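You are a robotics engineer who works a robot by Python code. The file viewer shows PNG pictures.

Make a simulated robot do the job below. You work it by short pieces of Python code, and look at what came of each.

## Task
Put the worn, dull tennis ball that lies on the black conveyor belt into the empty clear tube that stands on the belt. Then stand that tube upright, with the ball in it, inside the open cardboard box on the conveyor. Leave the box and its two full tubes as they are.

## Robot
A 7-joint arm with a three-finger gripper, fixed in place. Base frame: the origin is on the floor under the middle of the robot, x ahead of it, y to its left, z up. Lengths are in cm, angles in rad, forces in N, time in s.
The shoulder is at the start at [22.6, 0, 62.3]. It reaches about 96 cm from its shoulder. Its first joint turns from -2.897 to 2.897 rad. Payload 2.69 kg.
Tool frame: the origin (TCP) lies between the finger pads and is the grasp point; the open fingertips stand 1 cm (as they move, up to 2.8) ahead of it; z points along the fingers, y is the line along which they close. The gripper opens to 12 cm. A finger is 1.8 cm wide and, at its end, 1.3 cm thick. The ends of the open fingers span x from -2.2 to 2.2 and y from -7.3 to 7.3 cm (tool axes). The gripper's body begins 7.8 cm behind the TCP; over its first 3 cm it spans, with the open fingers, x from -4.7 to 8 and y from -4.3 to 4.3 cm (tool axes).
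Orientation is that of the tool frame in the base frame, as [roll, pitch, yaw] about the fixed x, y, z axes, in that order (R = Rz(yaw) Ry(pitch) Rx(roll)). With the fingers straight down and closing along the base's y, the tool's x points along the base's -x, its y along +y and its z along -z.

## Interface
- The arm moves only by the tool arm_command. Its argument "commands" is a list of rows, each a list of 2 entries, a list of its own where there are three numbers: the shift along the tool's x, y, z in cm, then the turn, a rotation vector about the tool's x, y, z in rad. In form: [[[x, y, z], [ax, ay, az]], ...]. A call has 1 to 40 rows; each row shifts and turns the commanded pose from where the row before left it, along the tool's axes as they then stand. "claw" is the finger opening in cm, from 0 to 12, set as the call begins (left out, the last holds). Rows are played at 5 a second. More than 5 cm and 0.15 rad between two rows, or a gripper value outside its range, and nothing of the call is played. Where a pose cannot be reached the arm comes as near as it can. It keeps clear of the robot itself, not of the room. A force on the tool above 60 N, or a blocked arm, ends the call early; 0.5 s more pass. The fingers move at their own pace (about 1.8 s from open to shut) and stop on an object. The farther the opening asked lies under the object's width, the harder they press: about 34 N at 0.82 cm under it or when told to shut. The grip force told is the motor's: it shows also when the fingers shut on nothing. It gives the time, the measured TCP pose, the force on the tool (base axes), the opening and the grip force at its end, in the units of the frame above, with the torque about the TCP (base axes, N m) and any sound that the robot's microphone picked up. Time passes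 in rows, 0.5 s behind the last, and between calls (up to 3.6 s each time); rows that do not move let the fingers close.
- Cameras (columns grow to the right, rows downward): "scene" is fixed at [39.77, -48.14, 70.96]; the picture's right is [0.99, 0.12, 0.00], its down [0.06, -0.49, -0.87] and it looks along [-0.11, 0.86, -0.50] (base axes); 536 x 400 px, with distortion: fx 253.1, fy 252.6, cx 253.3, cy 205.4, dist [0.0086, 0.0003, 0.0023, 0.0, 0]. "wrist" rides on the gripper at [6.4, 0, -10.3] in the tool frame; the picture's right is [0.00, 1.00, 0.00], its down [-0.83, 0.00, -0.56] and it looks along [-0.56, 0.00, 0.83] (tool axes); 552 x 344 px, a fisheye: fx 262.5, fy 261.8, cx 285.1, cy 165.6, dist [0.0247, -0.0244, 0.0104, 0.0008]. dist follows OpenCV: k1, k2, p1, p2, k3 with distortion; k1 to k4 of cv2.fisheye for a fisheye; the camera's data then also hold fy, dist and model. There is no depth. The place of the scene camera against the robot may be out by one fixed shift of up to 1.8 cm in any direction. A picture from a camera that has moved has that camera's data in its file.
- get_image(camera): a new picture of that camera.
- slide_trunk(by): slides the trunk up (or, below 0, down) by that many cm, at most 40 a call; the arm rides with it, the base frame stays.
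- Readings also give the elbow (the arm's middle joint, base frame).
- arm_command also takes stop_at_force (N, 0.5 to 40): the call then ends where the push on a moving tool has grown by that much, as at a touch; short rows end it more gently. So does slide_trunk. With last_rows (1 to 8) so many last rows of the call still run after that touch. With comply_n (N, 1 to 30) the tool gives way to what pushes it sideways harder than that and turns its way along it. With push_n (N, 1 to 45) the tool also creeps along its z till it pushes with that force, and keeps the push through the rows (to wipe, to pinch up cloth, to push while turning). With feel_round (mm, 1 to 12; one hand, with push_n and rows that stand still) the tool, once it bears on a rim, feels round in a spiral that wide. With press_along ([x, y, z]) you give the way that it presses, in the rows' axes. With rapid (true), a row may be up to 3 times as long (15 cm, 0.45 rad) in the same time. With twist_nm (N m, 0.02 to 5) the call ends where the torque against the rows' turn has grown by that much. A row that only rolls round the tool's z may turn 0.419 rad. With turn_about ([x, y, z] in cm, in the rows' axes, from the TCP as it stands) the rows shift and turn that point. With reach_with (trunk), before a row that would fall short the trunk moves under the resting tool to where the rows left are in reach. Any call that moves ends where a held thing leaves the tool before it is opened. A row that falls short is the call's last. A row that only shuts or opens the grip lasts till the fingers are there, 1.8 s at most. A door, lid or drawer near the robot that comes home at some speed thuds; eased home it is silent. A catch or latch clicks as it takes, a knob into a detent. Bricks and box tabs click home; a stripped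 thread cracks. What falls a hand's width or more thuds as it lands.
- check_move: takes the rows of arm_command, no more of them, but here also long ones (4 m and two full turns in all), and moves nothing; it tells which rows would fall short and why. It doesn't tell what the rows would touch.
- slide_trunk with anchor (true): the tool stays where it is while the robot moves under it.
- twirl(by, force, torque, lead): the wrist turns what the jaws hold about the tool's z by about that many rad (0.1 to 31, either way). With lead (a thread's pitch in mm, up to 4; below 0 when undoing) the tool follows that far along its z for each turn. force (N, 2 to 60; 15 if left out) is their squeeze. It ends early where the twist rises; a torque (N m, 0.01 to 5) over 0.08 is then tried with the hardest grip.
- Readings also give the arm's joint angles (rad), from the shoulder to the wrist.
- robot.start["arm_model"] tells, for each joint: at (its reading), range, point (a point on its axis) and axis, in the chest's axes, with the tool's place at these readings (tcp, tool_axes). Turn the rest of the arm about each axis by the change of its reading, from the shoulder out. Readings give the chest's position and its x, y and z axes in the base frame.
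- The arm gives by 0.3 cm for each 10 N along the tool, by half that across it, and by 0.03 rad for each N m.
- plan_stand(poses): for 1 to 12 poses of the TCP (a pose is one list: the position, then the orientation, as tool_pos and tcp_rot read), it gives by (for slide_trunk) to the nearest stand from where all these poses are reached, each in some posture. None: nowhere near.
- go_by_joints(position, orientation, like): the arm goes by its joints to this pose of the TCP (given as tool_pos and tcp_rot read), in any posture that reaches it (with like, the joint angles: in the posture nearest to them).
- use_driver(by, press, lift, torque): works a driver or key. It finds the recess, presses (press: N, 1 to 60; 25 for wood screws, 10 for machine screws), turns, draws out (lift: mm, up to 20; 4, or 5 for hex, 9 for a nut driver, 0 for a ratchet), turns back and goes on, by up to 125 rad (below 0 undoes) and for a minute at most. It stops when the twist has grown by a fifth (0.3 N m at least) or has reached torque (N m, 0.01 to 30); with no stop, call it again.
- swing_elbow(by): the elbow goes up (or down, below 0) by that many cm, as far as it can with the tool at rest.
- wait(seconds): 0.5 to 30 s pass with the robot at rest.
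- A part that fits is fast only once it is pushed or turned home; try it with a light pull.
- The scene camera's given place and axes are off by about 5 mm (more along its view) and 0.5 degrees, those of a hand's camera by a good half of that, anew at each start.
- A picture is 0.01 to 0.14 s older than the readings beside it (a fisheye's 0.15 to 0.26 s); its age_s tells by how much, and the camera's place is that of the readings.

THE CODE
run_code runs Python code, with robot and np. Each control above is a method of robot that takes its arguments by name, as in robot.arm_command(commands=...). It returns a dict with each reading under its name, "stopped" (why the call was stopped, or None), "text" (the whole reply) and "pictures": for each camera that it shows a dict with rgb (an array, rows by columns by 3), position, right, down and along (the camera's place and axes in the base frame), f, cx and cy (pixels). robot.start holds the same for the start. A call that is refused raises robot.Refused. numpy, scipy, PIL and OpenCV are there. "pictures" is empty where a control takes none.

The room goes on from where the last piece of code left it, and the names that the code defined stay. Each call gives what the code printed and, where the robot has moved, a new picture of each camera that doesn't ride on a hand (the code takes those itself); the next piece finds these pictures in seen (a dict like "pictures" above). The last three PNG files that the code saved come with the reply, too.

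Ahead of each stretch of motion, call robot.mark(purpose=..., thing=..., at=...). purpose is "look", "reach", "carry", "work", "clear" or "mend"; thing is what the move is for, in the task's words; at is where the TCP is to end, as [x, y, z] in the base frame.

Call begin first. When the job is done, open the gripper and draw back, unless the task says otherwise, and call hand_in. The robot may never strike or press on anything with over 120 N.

Request:
begin()

```text
The code runs in /workdir/runs/start0.
time: 0.0
tool_pos: [46.31, -21.45, 60.0]
tcp_rot: [-3.141, -0.002, 3.141]
force: [0.0, 1.0, 0.3]
ft_torque: [-0.01, 0.0, 0.0]
gripper_width: 12.01
grasp_force: 0.1
joint angles: [-0.456, 1.843, 1.044, 2.22, -2.117, -1.798, -1.901]
elbow: [54.43, 12.38, 73.63]
trunk travel left (down, up): [-20.0, 41.3]
chest position: [12.55, -0.05, 62.26]
chest axes: [[1.0, -0.0002, 0.0], [0.0002, 1.0, 0.0], [0.0, 0.0, 1.0]]
at 0 s; pictures: scene
```

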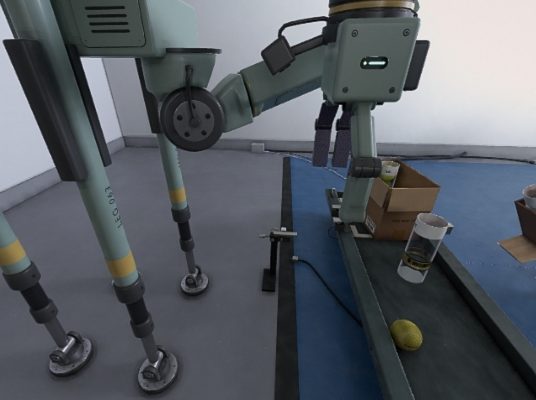

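```python
from PIL import Image
import cv2, json
print(robot.start.keys())
print(robot.start['text'])
print(robot.start.get('arm_model'))
s=robot.get_image(camera='scene'); w=robot.get_image(camera='wrist')
print(s.keys())
S0=s['pictures']['scene']; W0=w['pictures']['wrist']
for p in (S0,W0):
    print({k:v for k,v in p.items() if k!='rgb'})
def save(p,name,scale=2,crop=None):
    im=Image.fromarray(np.asarray(p['rgb']).astype('uint8'))
    if crop: im=im.crop(crop)
    im=im.resize((im.width*scale,im.height*scale),Image.LANCZOS); im.save(name)
save(S0,'s0.png',4,(300,130,536,400)); save(W0,'w0.png',2)
```

```text
dict_keys(['stopped', 'text', 'time', 'tool_pos', 'tcp_rot', 'force', 'ft_torque', 'gripper_width', 'grasp_force', 'joint angles', 'elbow', 'trunk travel left (down, up)', 'chest position', 'chest axes', 'pictures', 'arm_model'])
time: 0.0
tool_pos: [46.31, -21.45, 60.0]
tcp_rot: [-3.141, -0.002, 3.141]
force: [0.0, 1.0, 0.3]
ft_torque: [-0.01, 0.0, 0.0]
gripper_width: 12.01
grasp_force: 0.1
joint angles: [-0.456, 1.843, 1.044, 2.22, -2.117, -1.798, -1.901]
elbow: [54.43, 12.38, 73.63]
trunk travel left (down, up): [-20.0, 41.3]
chest position: [12.55, -0.05, 62.26]
chest axes: [[1.0, -0.0002, 0.0], [0.0002, 1.0, 0.0], [0.0, 0.0, 1.0]]
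{'at': [-0.45605, 1.84254, 1.04353, 2.21954, -2.11743, -1.79717, -1.90031], 'range': [[-2.86234, 2.86234], [-1.15192, 2.16421], [-2.56563, 2.56563], [0.03491, 2.56563], [-2.86234, 2.86234], [-2.00713, 2.00713], [-3.00197, 3.00197]], 'point': [[10.0, 0.0, 10.0], [10.0, 0.0, 0.0], [19.34, 4.58, 2.9], [42.05, 12.33, 11.37], [41.39, 1.12, 15.74], [33.66, -21.45, 21.23], [33.66, -21.45, 14.23]], 'axis': [[0.0, 0.0, -1.0], [0.4405, -0.8978, 0.0], [0.8648, 0.4243, 0.2685], [0.4299, -0.3496, -0.8324], [-0.3159, -0.922, 0.2241], [-0.946, 0.3241, -0.0002], [0.0003, 0.0003, -1.0]], 'slides': [False, False, False, False, False, False, False], 'tcp': [33.67, -21.44, -2.31], 'tool_axes': [[-1.0, 0.0006, -0.0003], [0.0006, 1.0, 0.0003], [0.0003, 0.0003, -1.0]]}
dict_keys(['stopped', 'text', 'taken', 'pictures'])
{'position': array([ 39.77, -48.14,  70.96]), 'right': array([0.9926, 0.1212, 0.    ]), 'down': array([ 0.0603, -0.4936, -0.8676]), 'along': array([-0.1052,  0.8612, -0.4973]), 'f': 253.1, 'cx': 253.3, 'cy': 205.4, 'fy': 252.6, 'dist': array([0.0086, 0.0003, 0.0023, 0.    , 0.    ]), 'model': 'radial', 'age_s': 0.025}
{'position': array([ 39.96, -21.58,  70.35]), 'right': array([-0.0035,  1.    ,  0.0012]), 'down': array([0.831 , 0.0023, 0.5563]), 'along': array([ 0.5563,  0.0029, -0.831 ]), 'f': 262.5, 'cx': 285.1, 'cy': 165.6, 'fy': 261.8, 'dist': array([ 0.0247, -0.0244,  0.0104,  0.0008]), 'model': 'fisheye', 'age_s': 0.179}
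at 0 s; pictures: s0.png, w0.png
```

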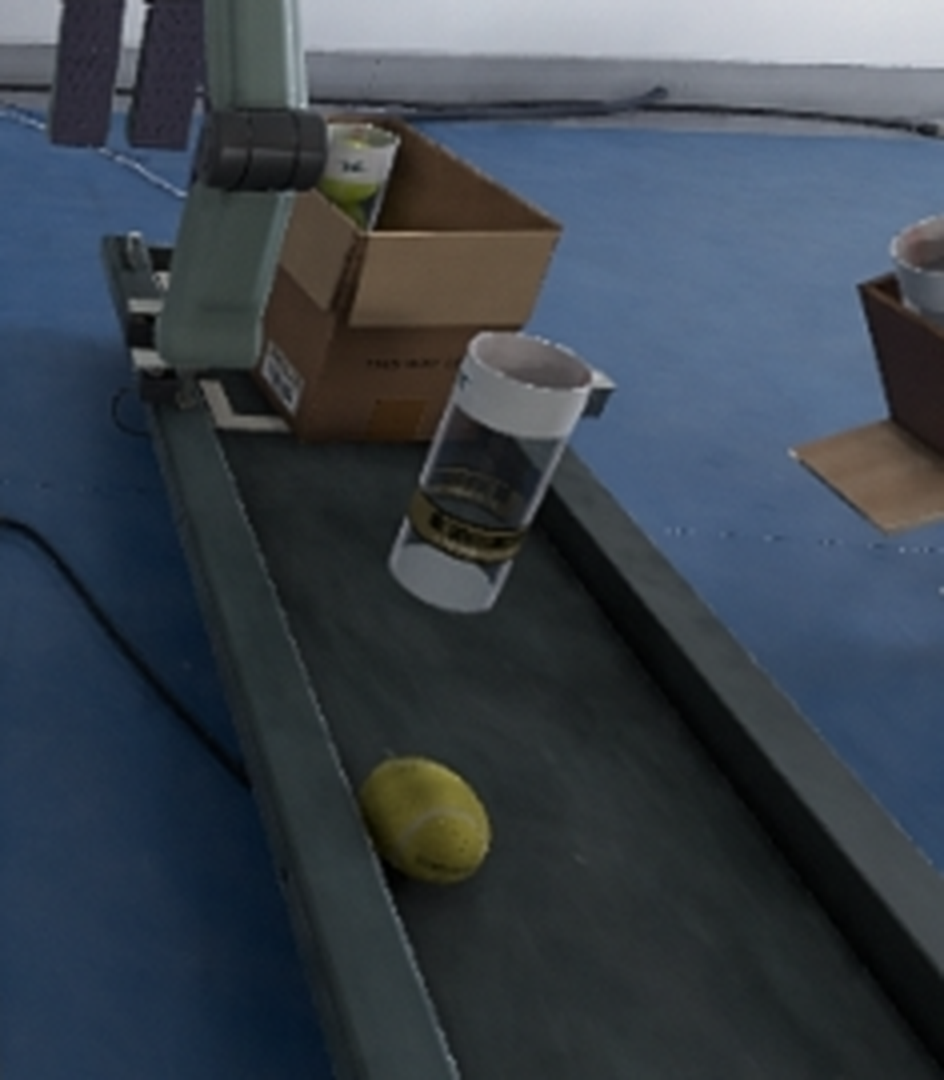

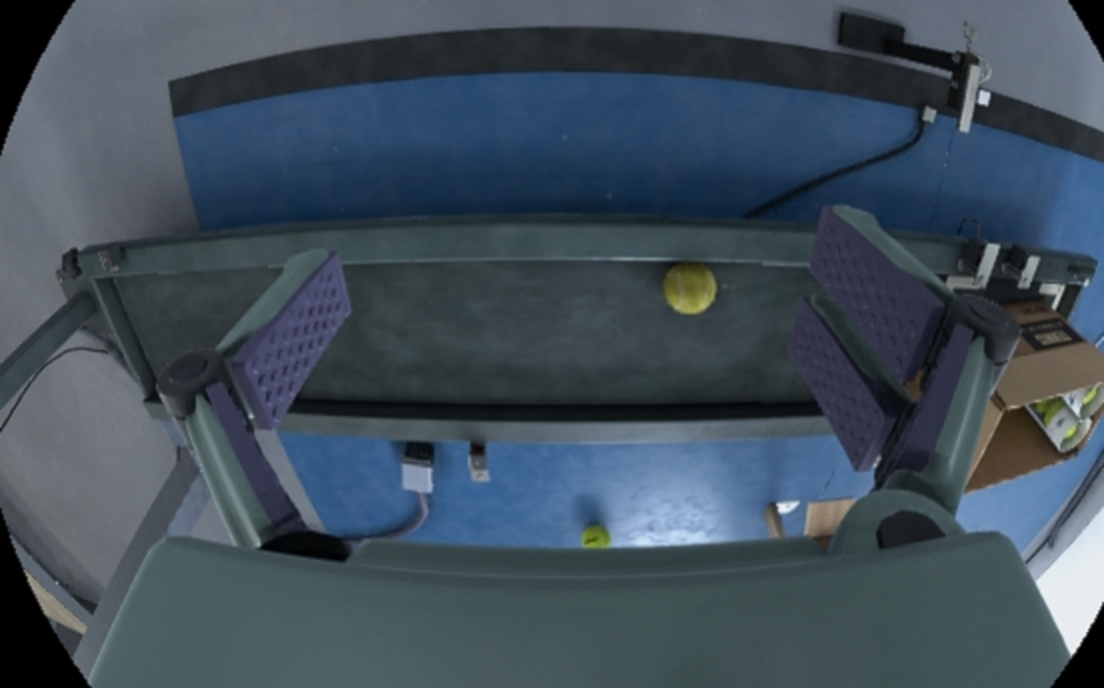

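```python
from scipy.spatial.transform import Rotation as Rot
def Kof(p): return np.array([[p['f'],0,p['cx']],[0,p['fy'],p['cy']],[0,0,1.]])
def Rof(p): return np.array([p['right'],p['down'],p['along']])
def ray(p,u,v):
    pt=np.array([[[u,v]]],float)
    if p['model']=='fisheye':
        x=(u-p['cx'])/p['f']; y=(v-p['cy'])/p['fy']; td=np.hypot(x,y); k=p['dist']; t=td
        for i in range(30):
            t=td/(1+k[0]*t**2+k[1]*t**4+k[2]*t**6+k[3]*t**8)
        d=np.array([np.sin(t)*x/max(td,1e-9),np.sin(t)*y/max(td,1e-9),np.cos(t)])
    else:
        n=cv2.undistortPoints(pt,Kof(p),np.array(p['dist']))[0,0]; d=np.array([n[0],n[1],1.])
    d=Rof(p).T@d
    return d/np.linalg.norm(d)
def proj(p,P):
    P=np.atleast_2d(np.array(P,float)); c=(P-p['position'])@Rof(p).T
    if p['model']=='fisheye':
        r=np.hypot(c[:,0],c[:,1]); t=np.arctan2(r,c[:,2]); k=p['dist']
        td=t*(1+k[0]*t**2+k[1]*t**4+k[2]*t**6+k[3]*t**8)
        return np.c_[p['f']*td*c[:,0]/np.maximum(r,1e-9)+p['cx'],p['fy']*td*c[:,1]/np.maximum(r,1e-9)+p['cy']]
    return cv2.projectPoints(c,np.zeros(3),np.zeros(3),Kof(p),np.array(p['dist']))[0][:,0]
def onz(p,u,v,z):
    d=ray(p,u,v); return p['position']+d*(z-p['position'][2])/d[2]
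def tri(obs):
    A=np.zeros((3,3)); b=np.zeros(3)
    for p,u,v in obs:
        d=ray(p,u,v); M=np.eye(3)-np.outer(d,d); A+=M; b+=M@p['position']
    X=np.linalg.solve(A,b)
    return X,[np.round(proj(p,X)[0]-[u,v],1) for p,u,v in obs]
np.set_printoptions(precision=2,suppress=True)
print(tri([(S0,406,334.6),(W0,344.5,143.5)]))
save(W0,'w0a.png',6,(400,90,552,290))
save(W0,'w0b.png',10,(315,115,375,175))
save(S0,'s0.png',8,(340,145,470,295))
```

```text
(array([71.18, -6.61, 14.02]), [array([-0.7,  0.1]), array([-0. ,  0.6])])
at 0 s; pictures: w0a.png, w0b.png, s0.png
```

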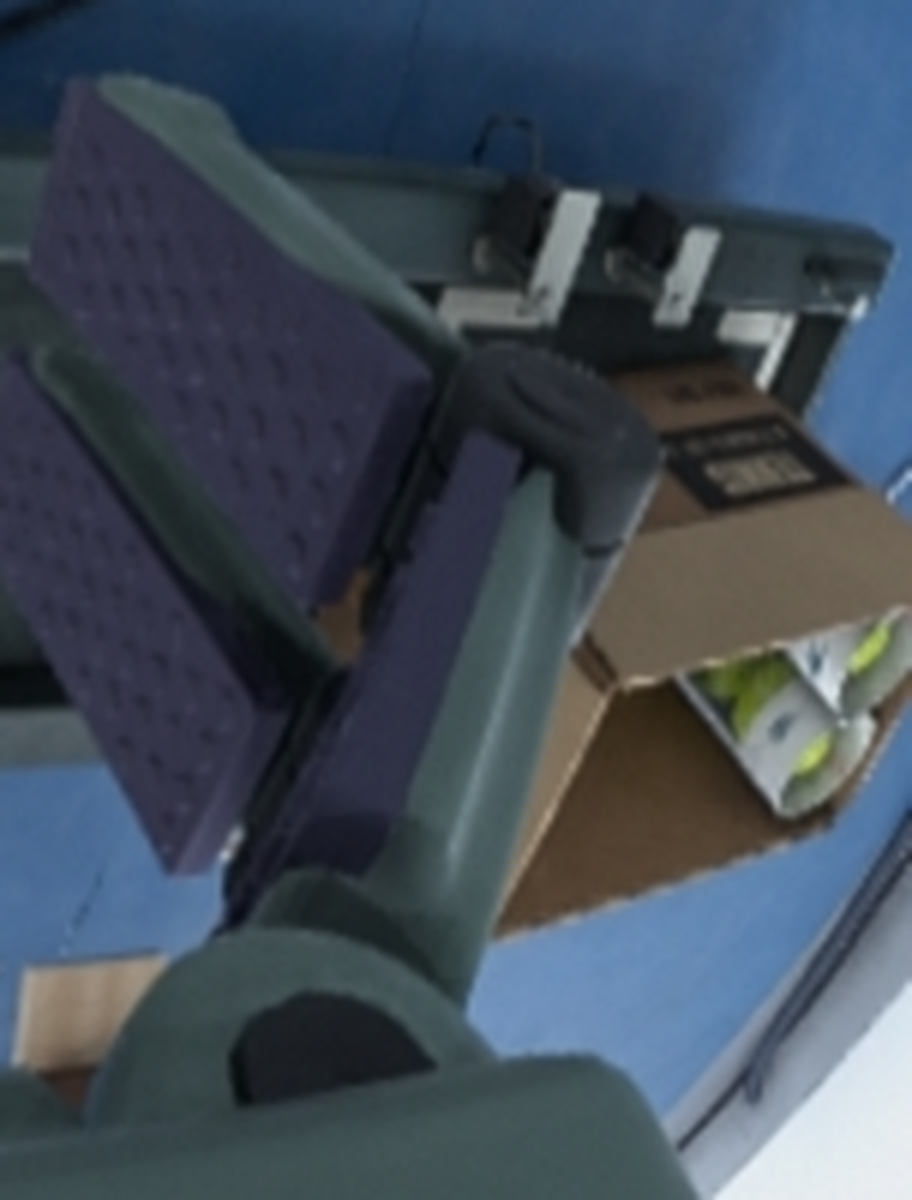

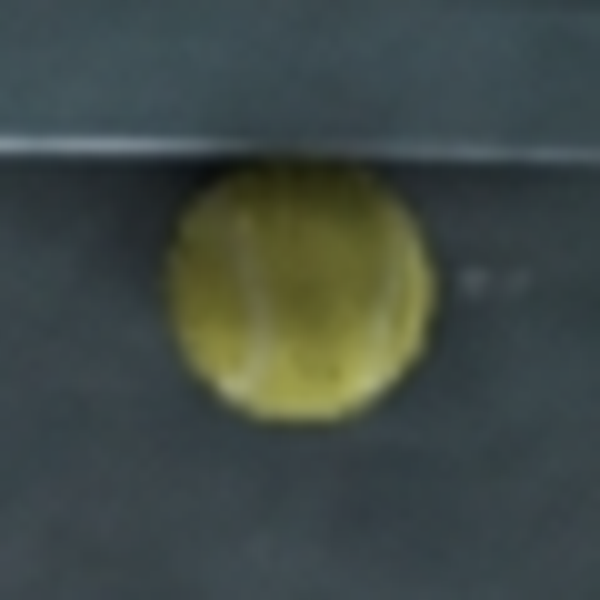

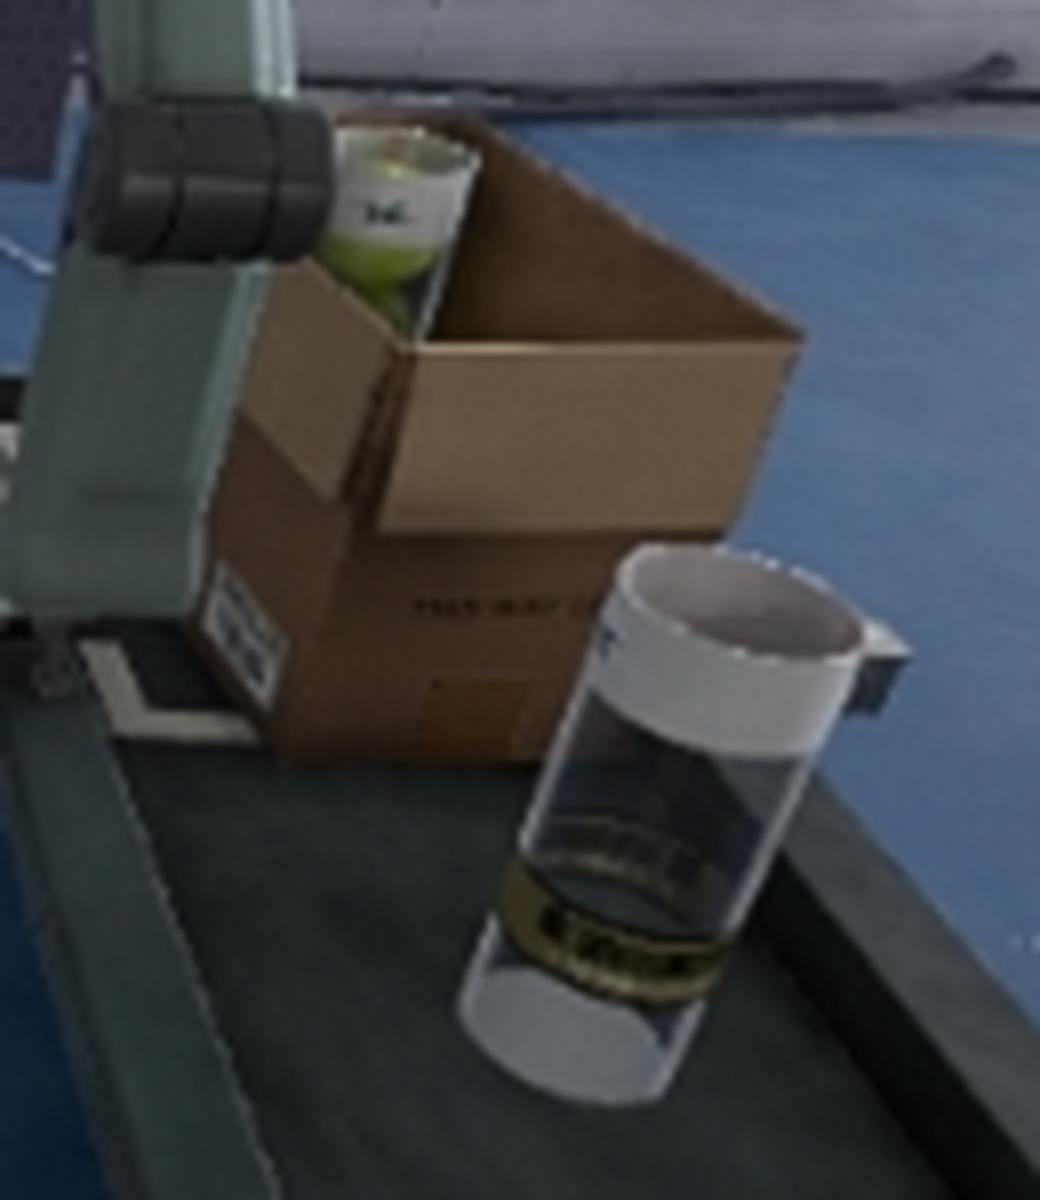

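```python
zb=10.7
c=lambda u,v:(340+u/8-0.5,145+v/8-0.5)
b=onz(S0,*c(565,1035),zb); print('tube bottom',b)
for z in (24,26,28,30,32): print(z,onz(S0,*c(740,600),z), np.linalg.norm(onz(S0,*c(615,575),z)-onz(S0,*c(865,632),z)))
print('box bottom corner',onz(S0,*c(275,765),zb),onz(S0,*c(550,762),zb),onz(S0,*c(190,625),zb))
cw=lambda u,v:(400+u/6-0.5,90+v/6-0.5)
print('near-left top',tri([(S0,*c(405,345)),(W0,*cw(618,685))]))
print('far-far top',tri([(S0,*c(478,115)),(W0,*cw(832,826))]))
for z in (28,30,32,34): print(z,onz(S0,*c(405,345),z),onz(S0,*c(803,335),z),onz(S0,*c(478,115),z))
# rails
for z in (10.7,13,14,15,16):
    print(z,[onz(W0,u,v,z) for u,v in [(285,108),(285,129),(285,210),(285,221)]])
    print('   ',[onz(S0,u,v,z) for u,v in [(300+340/4,130+1070/4),(300+455/4,130+1070/4),(300+220/4,130+440/4),(300+940/4,130+1000/4),(300+940/4,130+875/4)]])
```

```text
tube bottom [82.91 18.14 10.7 ]
24 [91.14 31.16 24.  ] 8.950585104939167
26 [88.96 27.78 26.  ] 8.569384717164906
28 [86.77 24.41 28.  ] 8.188184329390674
30 [84.58 21.03 30.  ] 7.806983941616455
32 [82.39 17.65 32.  ] 7.425783553842202
box bottom corner [76.43 35.18 10.7 ] [89.64 37.11 10.7 ] [75.45 47.28 10.7 ]
near-left top (array([75.56, 32.81, 34.21]), [array([-0.3,  0.2]), array([0. , 0.4])])
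far-far top (array([88.3 , 61.35, 34.6 ]), [array([-0.7,  0.5]), array([0.1, 0.9])])
28 [81.76 46.65 28.  ] [101.41  50.28  28.  ] [97.71 82.09 28.  ]
30 [79.8  42.24 30.  ] [98.54 45.7  30.  ] [95.01 76.03 30.  ]
32 [77.85 37.82 32.  ] [95.67 41.12 32.  ] [92.32 69.97 32.  ]
34 [75.89 33.41 34.  ] [92.81 36.53 34.  ] [89.62 63.9  34.  ]
10.7 [array([ 63.11, -21.46,  10.7 ]), array([ 68.79, -21.44,  10.7 ]), array([ 96.59, -21.34,  10.7 ]), array([101.54, -21.33,  10.7 ])]
    [array([ 63.44, -19.12,  10.7 ]), array([ 69.27, -18.35,  10.7 ]), array([69.24, 34.34, 10.7 ]), array([ 96.55, -11.4 ,  10.7 ]), array([102.28,  -3.82,  10.7 ])]
13 [array([ 62.21, -21.46,  13.  ]), array([ 67.68, -21.44,  13.  ]), array([ 94.4 , -21.35,  13.  ]), array([ 99.16, -21.34,  13.  ])]
    [array([ 62.53, -20.22,  13.  ]), array([ 68.15, -19.49,  13.  ]), array([68.11, 31.2 , 13.  ]), array([ 94.39, -12.8 ,  13.  ]), array([99.9 , -5.51, 13.  ])]
14 [array([ 61.83, -21.46,  14.  ]), array([ 67.19, -21.44,  14.  ]), array([ 93.45, -21.36,  14.  ]), array([ 98.13, -21.34,  14.  ])]
    [array([ 62.14, -20.7 ,  14.  ]), array([ 67.66, -19.98,  14.  ]), array([67.62, 29.83, 14.  ]), array([ 93.44, -13.41,  14.  ]), array([98.86, -6.24, 14.  ])]
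15 [array([ 61.44, -21.46,  15.  ]), array([ 66.71, -21.45,  15.  ]), array([ 92.5 , -21.36,  15.  ]), array([ 97.1 , -21.35,  15.  ])]
    [array([ 61.75, -21.19,  15.  ]), array([ 67.17, -20.48,  15.  ]), array([67.13, 28.46, 15.  ]), array([ 92.5 , -14.02,  15.  ]), array([97.82, -6.98, 15.  ])]
16 [array([ 61.05, -21.47,  16.  ]), array([ 66.23, -21.45,  16.  ]), array([ 91.55, -21.37,  16.  ]), array([ 96.07, -21.35,  16.  ])]
    [array([ 61.36, -21.67,  16.  ]), array([ 66.68, -20.97,  16.  ]), array([66.65, 27.09, 16.  ]), array([ 91.56, -14.63,  16.  ]), array([96.78, -7.72, 16.  ])]
at 0 s; pictures: none, as the robot has not moved
```

```python
from scipy.spatial.transform import Slerp
from scipy.interpolate import CubicSpline, PchipInterpolator
state=robot.start
def pose(st=None):
    st=st or state
    return np.array(st['tool_pos'],float), Rot.from_euler('xyz',st['tcp_rot'])
Rdown=Rot.from_matrix(np.diag([-1,1,-1.]))
def ori(yaw=0,tilt=0):
    # yaw about base z (deg); tilt>0 points the fingers outward (+x before yaw)
    return Rot.from_euler('z',yaw,degrees=True)*Rot.from_euler('y',-tilt,degrees=True)*Rdown
def rows_from(poses,start=None):
    p,R=start or pose(); out=[]
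    for q,Q in poses:
        out.append([[float(x) for x in R.inv().apply(np.array(q)-p)],[float(x) for x in (R.inv()*Q).as_rotvec()]]); p,R=np.array(q,float),Q
    return out
def path(wps,step=3.0,rstep=0.1,start=None,n=None):
    p,R=start or pose()
    P=np.array([p]+[w[0] for w in wps],float); Rs=Rot.concatenate([R]+[w[1] for w in wps])
    seg=np.maximum(np.linalg.norm(np.diff(P,axis=0),axis=1)/step,[(Rs[i].inv()*Rs[i+1]).magnitude()/rstep for i in range(len(P)-1)])
    s=np.r_[0,np.cumsum(np.maximum(seg,1e-3))]
    n=n or max(2,int(np.ceil(s[-1]*1.25)))
    t=np.arange(1,n+1)/n; a=0.2
    e=np.where(t<a,t*t/(2*a),np.where(t>1-a,1-a-(1-t)**2/(2*a),t-a/2))/(1-a)
    ss=np.clip(e*s[-1],0,s[-1]); f=PchipInterpolator(s,P); sl=Slerp(s,Rs)
    return [(f(x),sl(x)) for x in ss]
def show(r):
    print({k:r[k] for k in ('stopped','time','tool_pos','tcp_rot','force','ft_torque','gripper_width','grasp_force','joint angles','elbow','chest position') if k in r})
    for l in r['text'].split('\n'):
        if any(k in l.lower() for k in ('sound','short','thud','heard','click')): print('  >>',l)
def go(wps,step=3.0,rstep=0.1,n=None,**kw):
    global state
    r=robot.arm_command(commands=rows_from(path(wps,step,rstep,n=n)),**kw); state=r; show(r); return r
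def pics():
    return robot.get_image(camera='scene')['pictures']['scene'],robot.get_image(camera='wrist')['pictures']['wrist']
p0,R0=pose()
camT=R0.inv().apply(W0['position']-p0); camR=R0.inv().apply(Rof(W0))
def vcam(p,R):
    d=dict(W0); d['position']=np.array(p)+R.apply(camT); d['right'],d['down'],d['along']=R.apply(camR); return d
for P in [(58,-14,52),(64,-10,46),(68,-8,40),(71,-6.6,32),(71,-6.6,25),(71,-6.6,15.5)]:
    print(P,proj(vcam(P,ori()),[(82.9,18.1,31.6),(82.9,18.1,10.7),(75.6,32.8,34.2),(92.6,36.3,34.2),(71.2,-6.6,14)]).round().tolist())
print(robot.check_move(commands=rows_from([((71.2,-6.6,30),ori()),((71.2,-6.6,15.5),ori()),((82.9,18.1,40),ori()),((82.9,18.1,55),ori()),((83,41,55),ori()),((83,41,31),ori())]))['text'])
for t in (10,15,20):
    print(t,robot.check_move(commands=rows_from([((71.2,-6.6,30),ori()),((71.2,-6.6,15.5),ori()),((82.9,18.1,40),ori()),((82.9,18.1,31),ori(10,t)),((82.9,18.1,56),ori(10,t)),((83,42,56),ori(10,t)),((83,42,31),ori(10,t))]))['text'])
```

```text
(58, -14, 52) [[453.0, 212.0], [414.0, 154.0], [524.0, 188.0], [498.0, 244.0], [322.0, 112.0]]
(64, -10, 46) [[463.0, 211.0], [415.0, 145.0], [546.0, 182.0], [513.0, 248.0], [305.0, 92.0]]
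(68, -8, 40) [[484.0, 221.0], [424.0, 142.0], [575.0, 185.0], [532.0, 259.0], [295.0, 78.0]]
(71, -6.6, 32) [[519.0, 253.0], [442.0, 150.0], [620.0, 205.0], [559.0, 285.0], [286.0, 70.0]]
(71, -6.6, 25) [[550.0, 306.0], [464.0, 176.0], [658.0, 246.0], [579.0, 321.0], [286.0, 89.0]]
(71, -6.6, 15.5) [[592.0, 393.0], [501.0, 224.0], [720.0, 318.0], [607.0, 375.0], [287.0, 143.0]]
would fall short: row 5, 6 (row 5: the arm is stretched; short by 4.7 cm and 0.0 rad; no clear posture reaches the last pose from here; it does with the tool turned by [0.367, -0.367, 0.0] rad about the base axes; with reach_with the robot looks for a place from which the rows are in reach)
10 every row is in reach
15 every row is in reach
20 every row is in reach
at 0 s; pictures: scene
```

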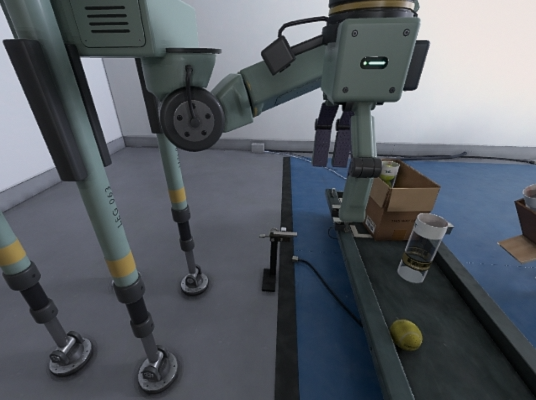

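```python
robot.mark(purpose='reach',thing='worn tennis ball',at=[71.2,-6.6,15.5])
r=go([((66,-9.5,42),ori()),((71.2,-6.6,26),ori())],step=4.0,claw=9.5)
S1,W1=pics()
save(W1,'w1.png',2); save(S1,'s1.png',4,(300,130,536,400))
print(proj(W1,[71.2,-6.6,14]))
```

```text
{'stopped': None, 'time': 3.5, 'tool_pos': [71.22, -6.62, 26.06], 'tcp_rot': [-3.141, -0.002, 3.141], 'force': [-0.5, -0.1, 1.0], 'ft_torque': [-0.04, -0.02, 0.0], 'gripper_width': 9.49, 'grasp_force': 0.1, 'joint angles': [-0.778, 1.403, 1.742, 1.792, -1.368, -1.445, -1.04], 'elbow': [50.46, 22.32, 54.71], 'chest position': [12.5, 0.02, 61.41]}
[[284.54  83.68]]
at 3 s; pictures: scene, w1.png, s1.png
```

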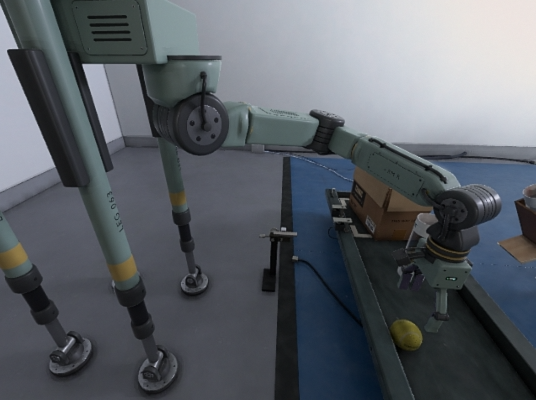

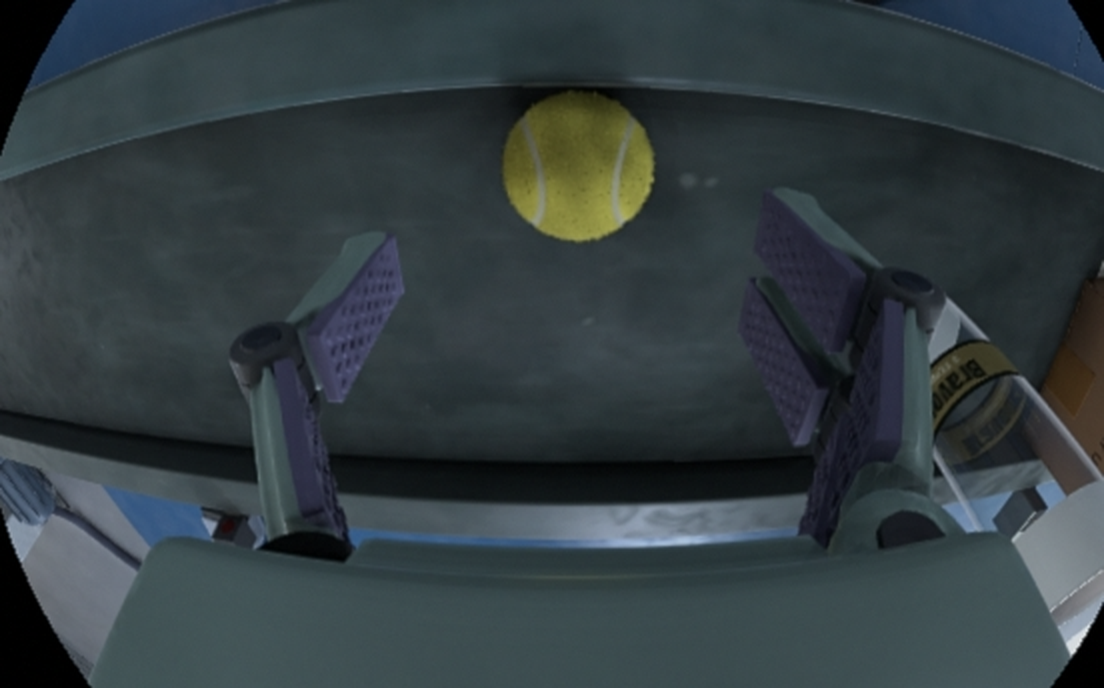

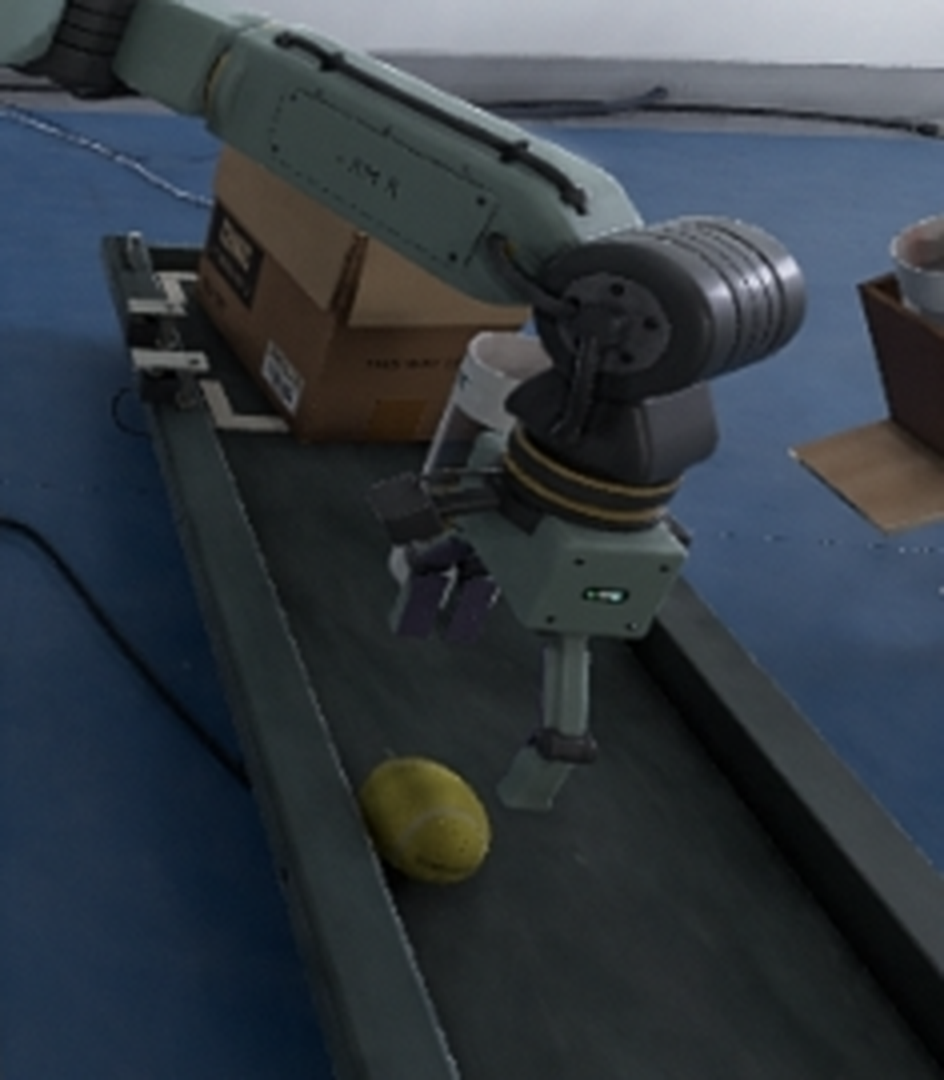

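```python
def ballfit(p,u,v,rad):
    im=np.asarray(p['rgb']).astype(float)
    m=((im[...,0]+im[...,1])/2-im[...,2])
    yy,xx=np.mgrid[:m.shape[0],:m.shape[1]]
    mask=((m>18)&(np.hypot(xx-u,yy-v)<rad)).astype('uint8')
    mask=cv2.morphologyEx(mask,cv2.MORPH_CLOSE,np.ones((5,5),'uint8'))
    cs,_=cv2.findContours(mask,cv2.RETR_EXTERNAL,cv2.CHAIN_APPROX_NONE); cc=max(cs,key=len)[:,0]
    D=np.array([ray(p,*q) for q in cc.astype(float)])
    a=np.linalg.lstsq(D,np.ones(len(D)),rcond=None)[0]; n=np.linalg.norm(a); ang=np.arccos(1/n)+0.4/p['f']
    return a/n,ang
obs=[]
for p,u,v,rad in [(S0,406,334,24),(W0,344.5,143.5,18),(W1,289,83,45)]:
    d,ang=ballfit(p,u,v,rad); uv=proj(p,p['position']+d*30)[0]; obs.append((p,*uv))
    print(uv,ang,p['position']+d*3.3/np.sin(ang),p['position']+d*3.35/np.sin(ang))
print(tri(obs),tri(obs[1:]))
print('rail',[tri([(W0,285,129),(W1,285,42)])])
for z in (12,13,14,15,16): print(z,onz(W0,285,129.5,z),onz(W1,285,42,z))
p,R=pose()
def intool(pic,u,v,axis,val,pp,RR):
    o=RR.inv().apply(pic['position']-pp); d=RR.inv().apply(ray(pic,u,v)); return o+d*(val-o[axis])/d[axis]
for u,v,y in [(196.5,116.5,-4.75),(202,145,-4.75),(382,96,4.75),(377.5,124,4.75),(374,139,4.75),(369.5,163,4.75)]:
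    print(intool(W1,u,v,1,y,p,R))
save(W1,'w1.png',4,(150,30,450,230))
```

```text
[406.24 333.56] 0.041833571188905155 [72.11 -5.5  12.98] [72.6  -4.85 12.1 ]
[344.67 143.95] 0.049700771096719665 [71.27 -6.49 13.74] [71.75 -6.26 12.89]
[288.64  83.21] 0.14149122029688196 [71.18 -6.24 13.92] [71.27 -6.24 13.58]
(array([71.25, -6.39, 14.04]), [array([-1. ,  0.3]), array([0.6, 0.5]), array([-1.7,  1.2])]) (array([71.43, -6.31, 13.32]), [array([ 0.3, -0.3]), array([-0.9,  0.8])])
rail [(array([ 67.69, -14.01,  12.88]), [array([30.5,  0.1]), array([-83. ,   3.9])])]
12 [ 68.3  -21.44  12.  ] [67.75 -6.58 12.  ]
13 [ 67.81 -21.44  13.  ] [67.63 -6.58 13.  ]
14 [ 67.33 -21.44  14.  ] [67.51 -6.58 14.  ]
15 [ 66.84 -21.45  15.  ] [67.39 -6.58 15.  ]
16 [ 66.35 -21.45  16.  ] [67.27 -6.58 16.  ]
[ 1.04 -4.75  2.41]
[-0.82 -4.75  2.53]
[2.63 4.75 1.38]
[1.13 4.75 1.34]
[0.21 4.75 1.44]
[-1.27  4.75  1.39]
at 3 s; pictures: w1.png
```

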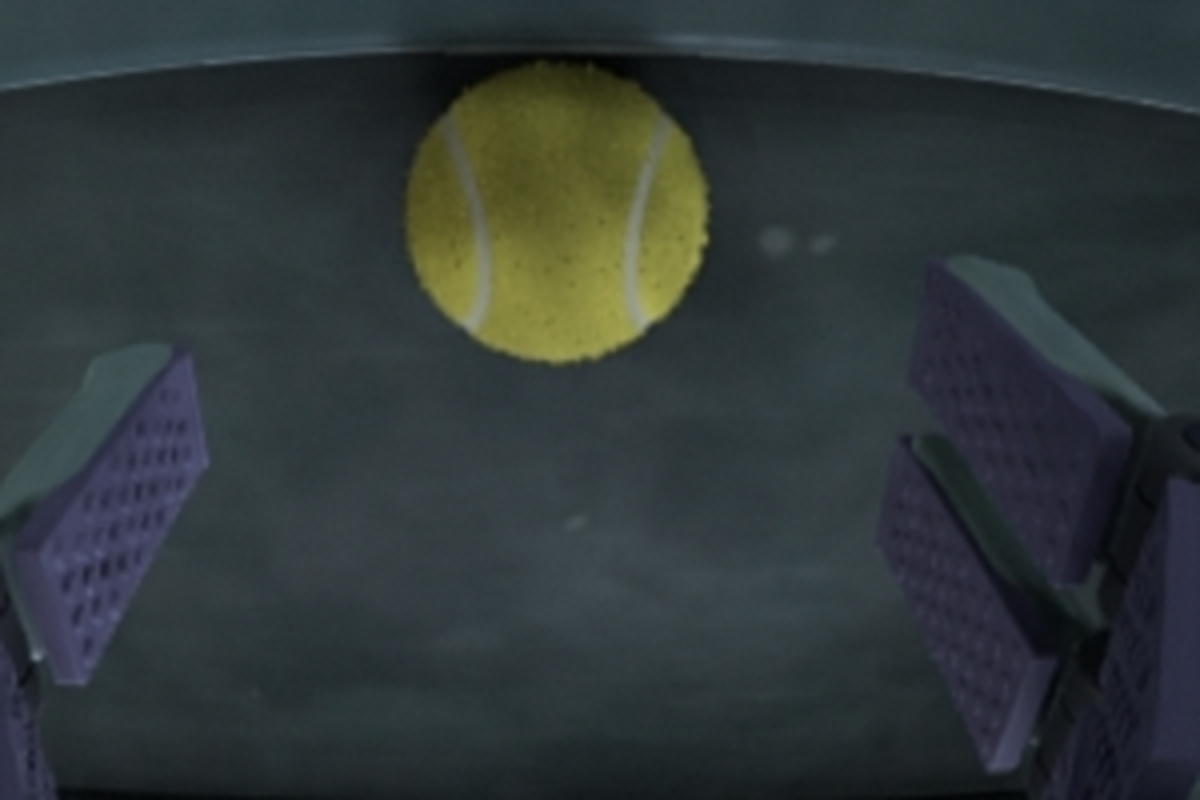

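```python
def savegrid(p,name,crop,scale,pts=None,gamma=0.8):
    from PIL import ImageDraw
    a=(255*(np.asarray(p['rgb'])/255.)**gamma).astype('uint8')
    im=Image.fromarray(a).crop(crop); im=im.resize((im.width*scale,im.height*scale),Image.BICUBIC)
    d=ImageDraw.Draw(im)
    for u in range((crop[0]+9)//10*10,crop[2],10):
        x=(u-crop[0]+.5)*scale; d.line([x,0,x,8],fill='red'); d.text((x+2,8),str(u),fill='red')
    for v in range((crop[1]+9)//10*10,crop[3],10):
        y=(v-crop[1]+.5)*scale; d.line([0,y,8,y],fill='red'); d.text((10,y-4),str(v),fill='red')
    if pts is not None:
        for u,v in pts:
            x=(u-crop[0]+.5)*scale; y=(v-crop[1]+.5)*scale; d.ellipse([x-2,y-2,x+2,y+2],fill='red')
    im.save(name); return im
tips=lambda w,z:np.array([(0.9,-w/2,z),(-0.9,-w/2,z),(2.2,w/2,z),(0.4,w/2,z),(-0.4,w/2,z),(-2.2,w/2,z)])
pp=proj(W0,p0+R0.apply(tips(12,1.0))); print(pp)
a=savegrid(W0,'a.png',(130,110,200,220),8,pp); b=savegrid(W0,'b.png',(380,90,450,200),8,pp)
im=Image.new('RGB',(1120,880)); im.paste(a,(0,0)); im.paste(b,(560,0)); im.save('a.png')
import os; os.remove('b.png')
```

```text
[[168.98 130.28]
 [176.   159.96]
 [409.45 107.69]
 [402.18 139.63]
 [398.88 152.71]
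 [391.55 179.59]]
at 3 s; pictures: a.png
```

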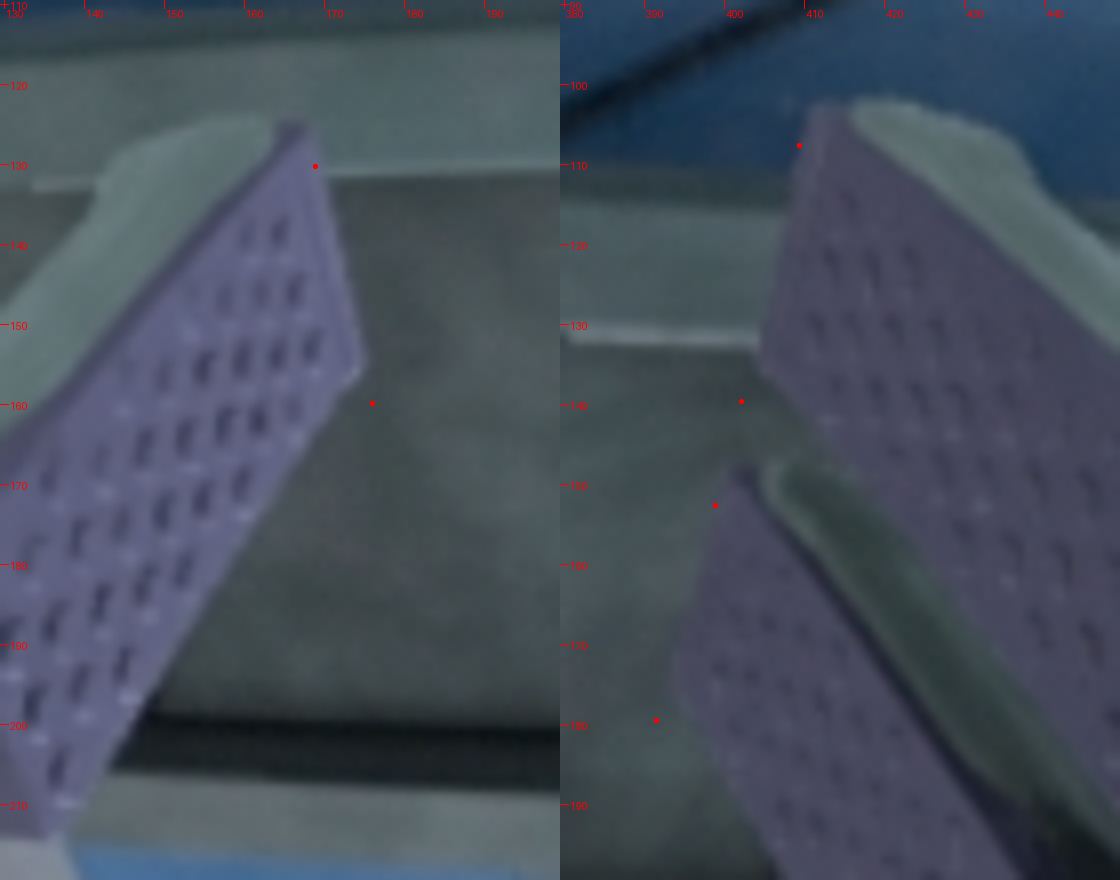

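```python
from scipy.optimize import least_squares
ob=np.array([(168,124.7),(175.3,155),(411,102.5),(404.2,135),(400.8,147.5),(393.2,174.5)])
def corr(pic,x):
    d=dict(pic); M=Rof(pic); d['position']=pic['position']+M.T@x[:3]
    M2=Rot.from_rotvec(x[3:6]).as_matrix()@M; d['right'],d['down'],d['along']=M2; return d
def res(x):
    return np.r_[((proj(corr(W0,x),p0+R0.apply(tips(12,1.0)))-ob)/0.7).ravel(),x[:3]/0.2,x[3:]/0.004]
xw=least_squares(res,np.zeros(6)).x; print(xw*[1,1,1,57,57,57],res(xw))
W0c,W1c=corr(W0,xw),corr(W1,xw)
for pc,u,v,rad in [(W0c,344.5,143.5,18),(W1c,289,83,45)]:
    d,ang=ballfit(pc,u,v,rad); print(pc['position']+d*3.3/np.sin(ang),pc['position']+d*3.35/np.sin(ang))
print(tri([(W0c,*obs[1][1:]),(W1c,*obs[2][1:])]))
for u,v,y in [(196.5,116.5,-4.75),(201.5,145.5,-4.75),(382,94.5,4.75),(376.5,125,4.75),(374,138.5,4.75),(368.5,165,4.75)]:
    print(intool(W1c,u,v,1,y,p,R))
for z in (12,13,14,15,16): print(z,onz(W0c,285,129.5,z),onz(W1c,285,42,z))
```

```text
[-0.04  0.23  0.17  0.12 -0.02  0.02] [ 0.45  0.14  0.01  0.11  0.28 -0.65 -0.41 -0.73 -0.29  0.44 -0.03  1.04
 -0.18  1.14  0.83  0.52 -0.09  0.09]
[71.67 -6.51 13.8 ] [72.14 -6.28 12.94]
[71.51 -6.27 13.93] [71.6  -6.26 13.59]
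(array([71.7 , -6.36, 13.56]), [array([ 0.4, -0.3]), array([-1.,  1.])])
[ 0.77 -4.75  2.33]
[-1.06 -4.75  2.35]
[2.37 4.75 1.49]
[0.68 4.75 1.53]
[-0.11  4.75  1.52]
[-1.81  4.75  1.54]
12 [ 68.72 -21.45  12.  ] [68.08 -6.61 12.  ]
13 [ 68.24 -21.45  13.  ] [67.96 -6.61 13.  ]
14 [ 67.75 -21.46  14.  ] [67.84 -6.61 14.  ]
15 [ 67.26 -21.46  15.  ] [67.71 -6.61 15.  ]
16 [ 66.77 -21.46  16.  ] [67.59 -6.61 16.  ]
at 3 s; pictures: none, as the robot has not moved
```

```python
robot.mark(purpose='reach',thing='worn tennis ball',at=[71.55,-6.3,15.0])
r=go([((71.55,-6.3,15.0),ori())],step=2.2)
Z=[[0,0,0],[0,0,0]]
state=robot.arm_command(commands=[Z],claw=5.9); show(state)
S2,W2=pics(); W2=corr(W2,xw)
save(W2,'w2.png',2); save(S2,'s2.png',4,(300,130,536,400))
```

```text
{'stopped': None, 'time': 5.3, 'tool_pos': [71.65, -6.42, 15.0], 'tcp_rot': [3.141, 0.004, 3.139], 'force': [0.2, 0.2, -0.2], 'ft_torque': [-0.02, -0.01, -0.03], 'gripper_width': 9.49, 'grasp_force': 0.1, 'joint angles': [-0.742, 1.243, 1.883, 1.623, -1.208, -1.292, -0.984], 'elbow': [49.67, 20.3, 49.36], 'chest position': [12.55, 0.03, 62.06]}
{'stopped': None, 'time': 6.5, 'tool_pos': [71.65, -6.41, 15.01], 'tcp_rot': [3.141, 0.004, 3.139], 'force': [0.3, -0.6, -0.6], 'ft_torque': [-0.02, -0.01, 0.03], 'gripper_width': 6.46, 'grasp_force': 16.3, 'joint angles': [-0.742, 1.243, 1.883, 1.625, -1.208, -1.292, -0.984], 'elbow': [49.67, 20.3, 49.36], 'chest position': [12.55, 0.03, 62.06]}
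at 7 s; pictures: scene, w2.png, s2.png
```

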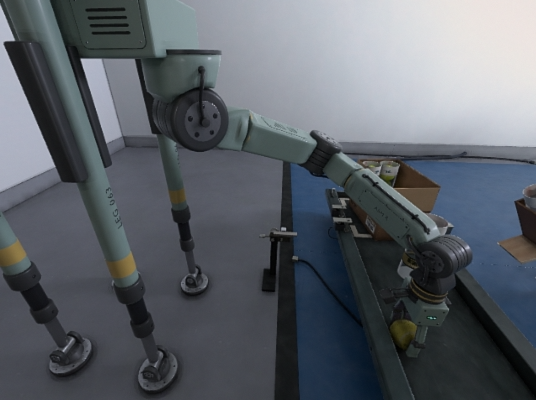

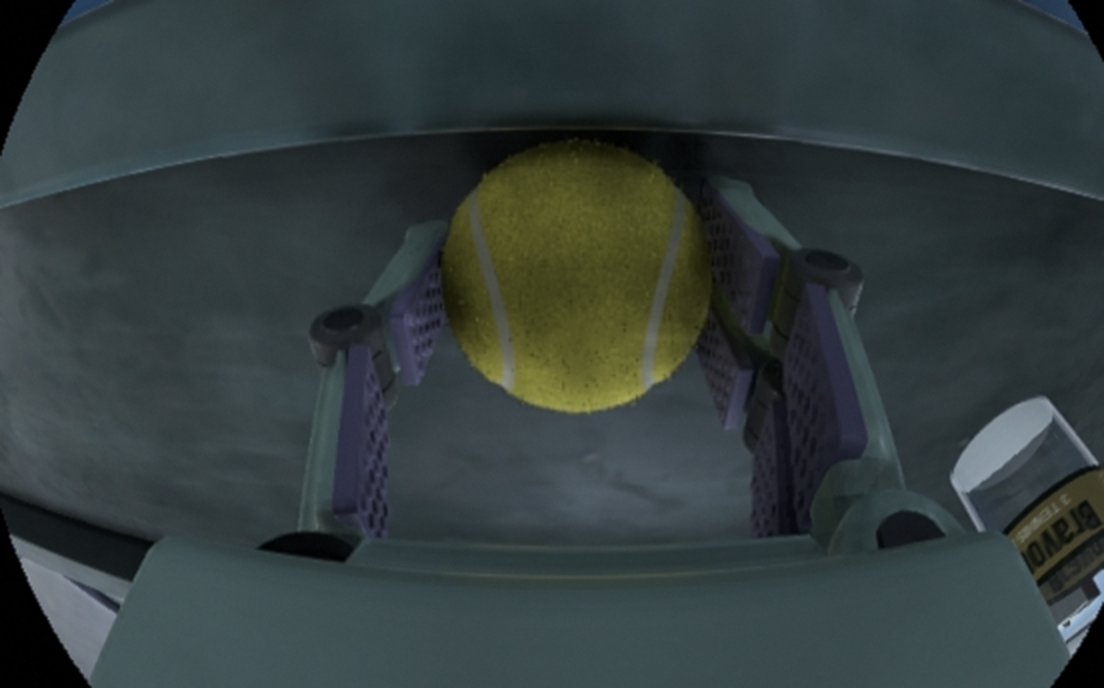

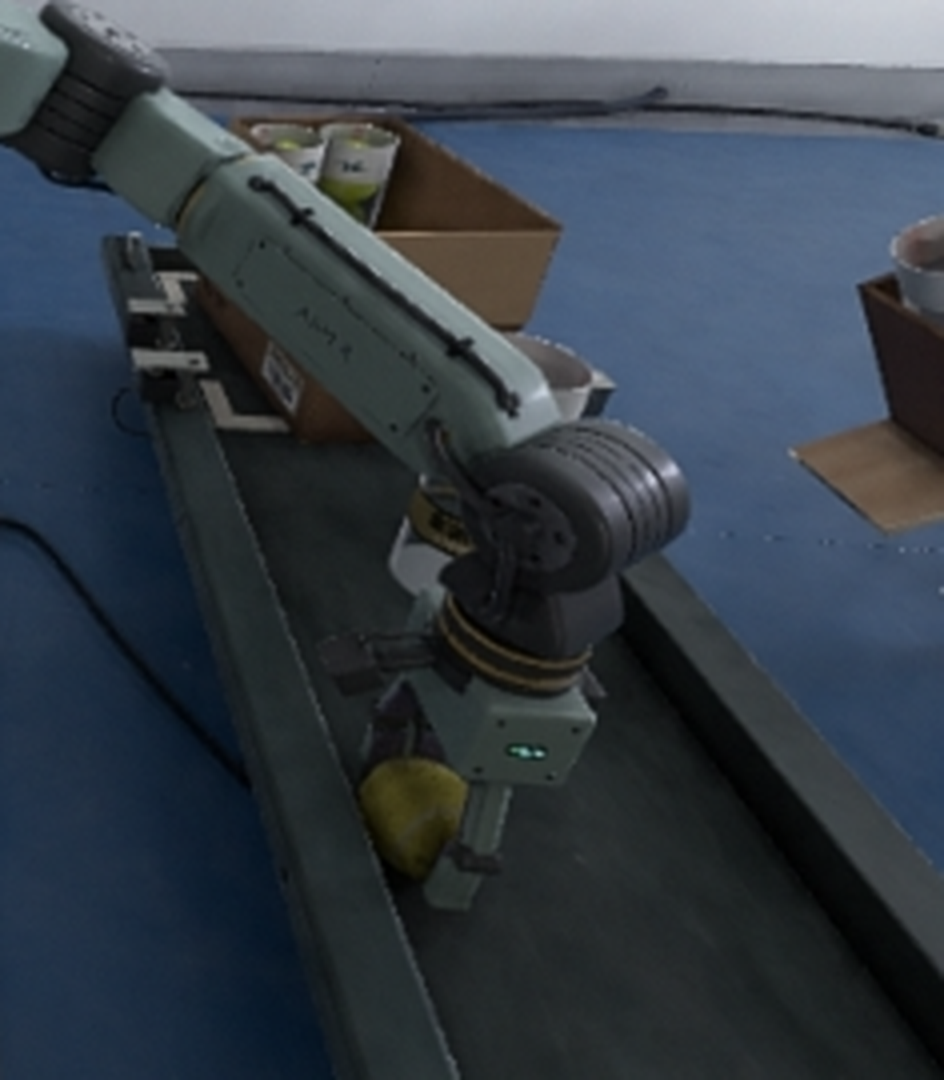

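```python
p2,R2=pose()
d,ang=ballfit(W2,288,138,74); ballT=R2.inv().apply(W2['position']+d*3.3/np.sin(ang)-p2); print('ball in tool',ballT,R2.inv().apply(W2['position']+d*3.35/np.sin(ang)-p2))
def circ(x,y,z,r,n=36):
    a=np.linspace(0,2*np.pi,n,endpoint=False); return np.c_[x+r*np.cos(a),y+r*np.sin(a),np.full(n,z)]
tube=lambda x,y,z0,z1,r:np.r_[circ(x,y,z0,r),circ(x,y,z1,r)]
T=tube(83.1,18.3,10.5,31.4,3.75)
savegrid(S0,'a.png',(385,200,465,295),10,proj(S0,T))
savegrid(W1c,'b.png',(440,130,552,344),5,proj(W1c,T))
savegrid(W2,'c.png',(450,180,552,344),6,proj(W2,T))
```

```text
ball in tool [-0.16  0.2   1.34] [-0.25  0.2   1.51]
at 7 s; pictures: a.png, b.png, c.png
```

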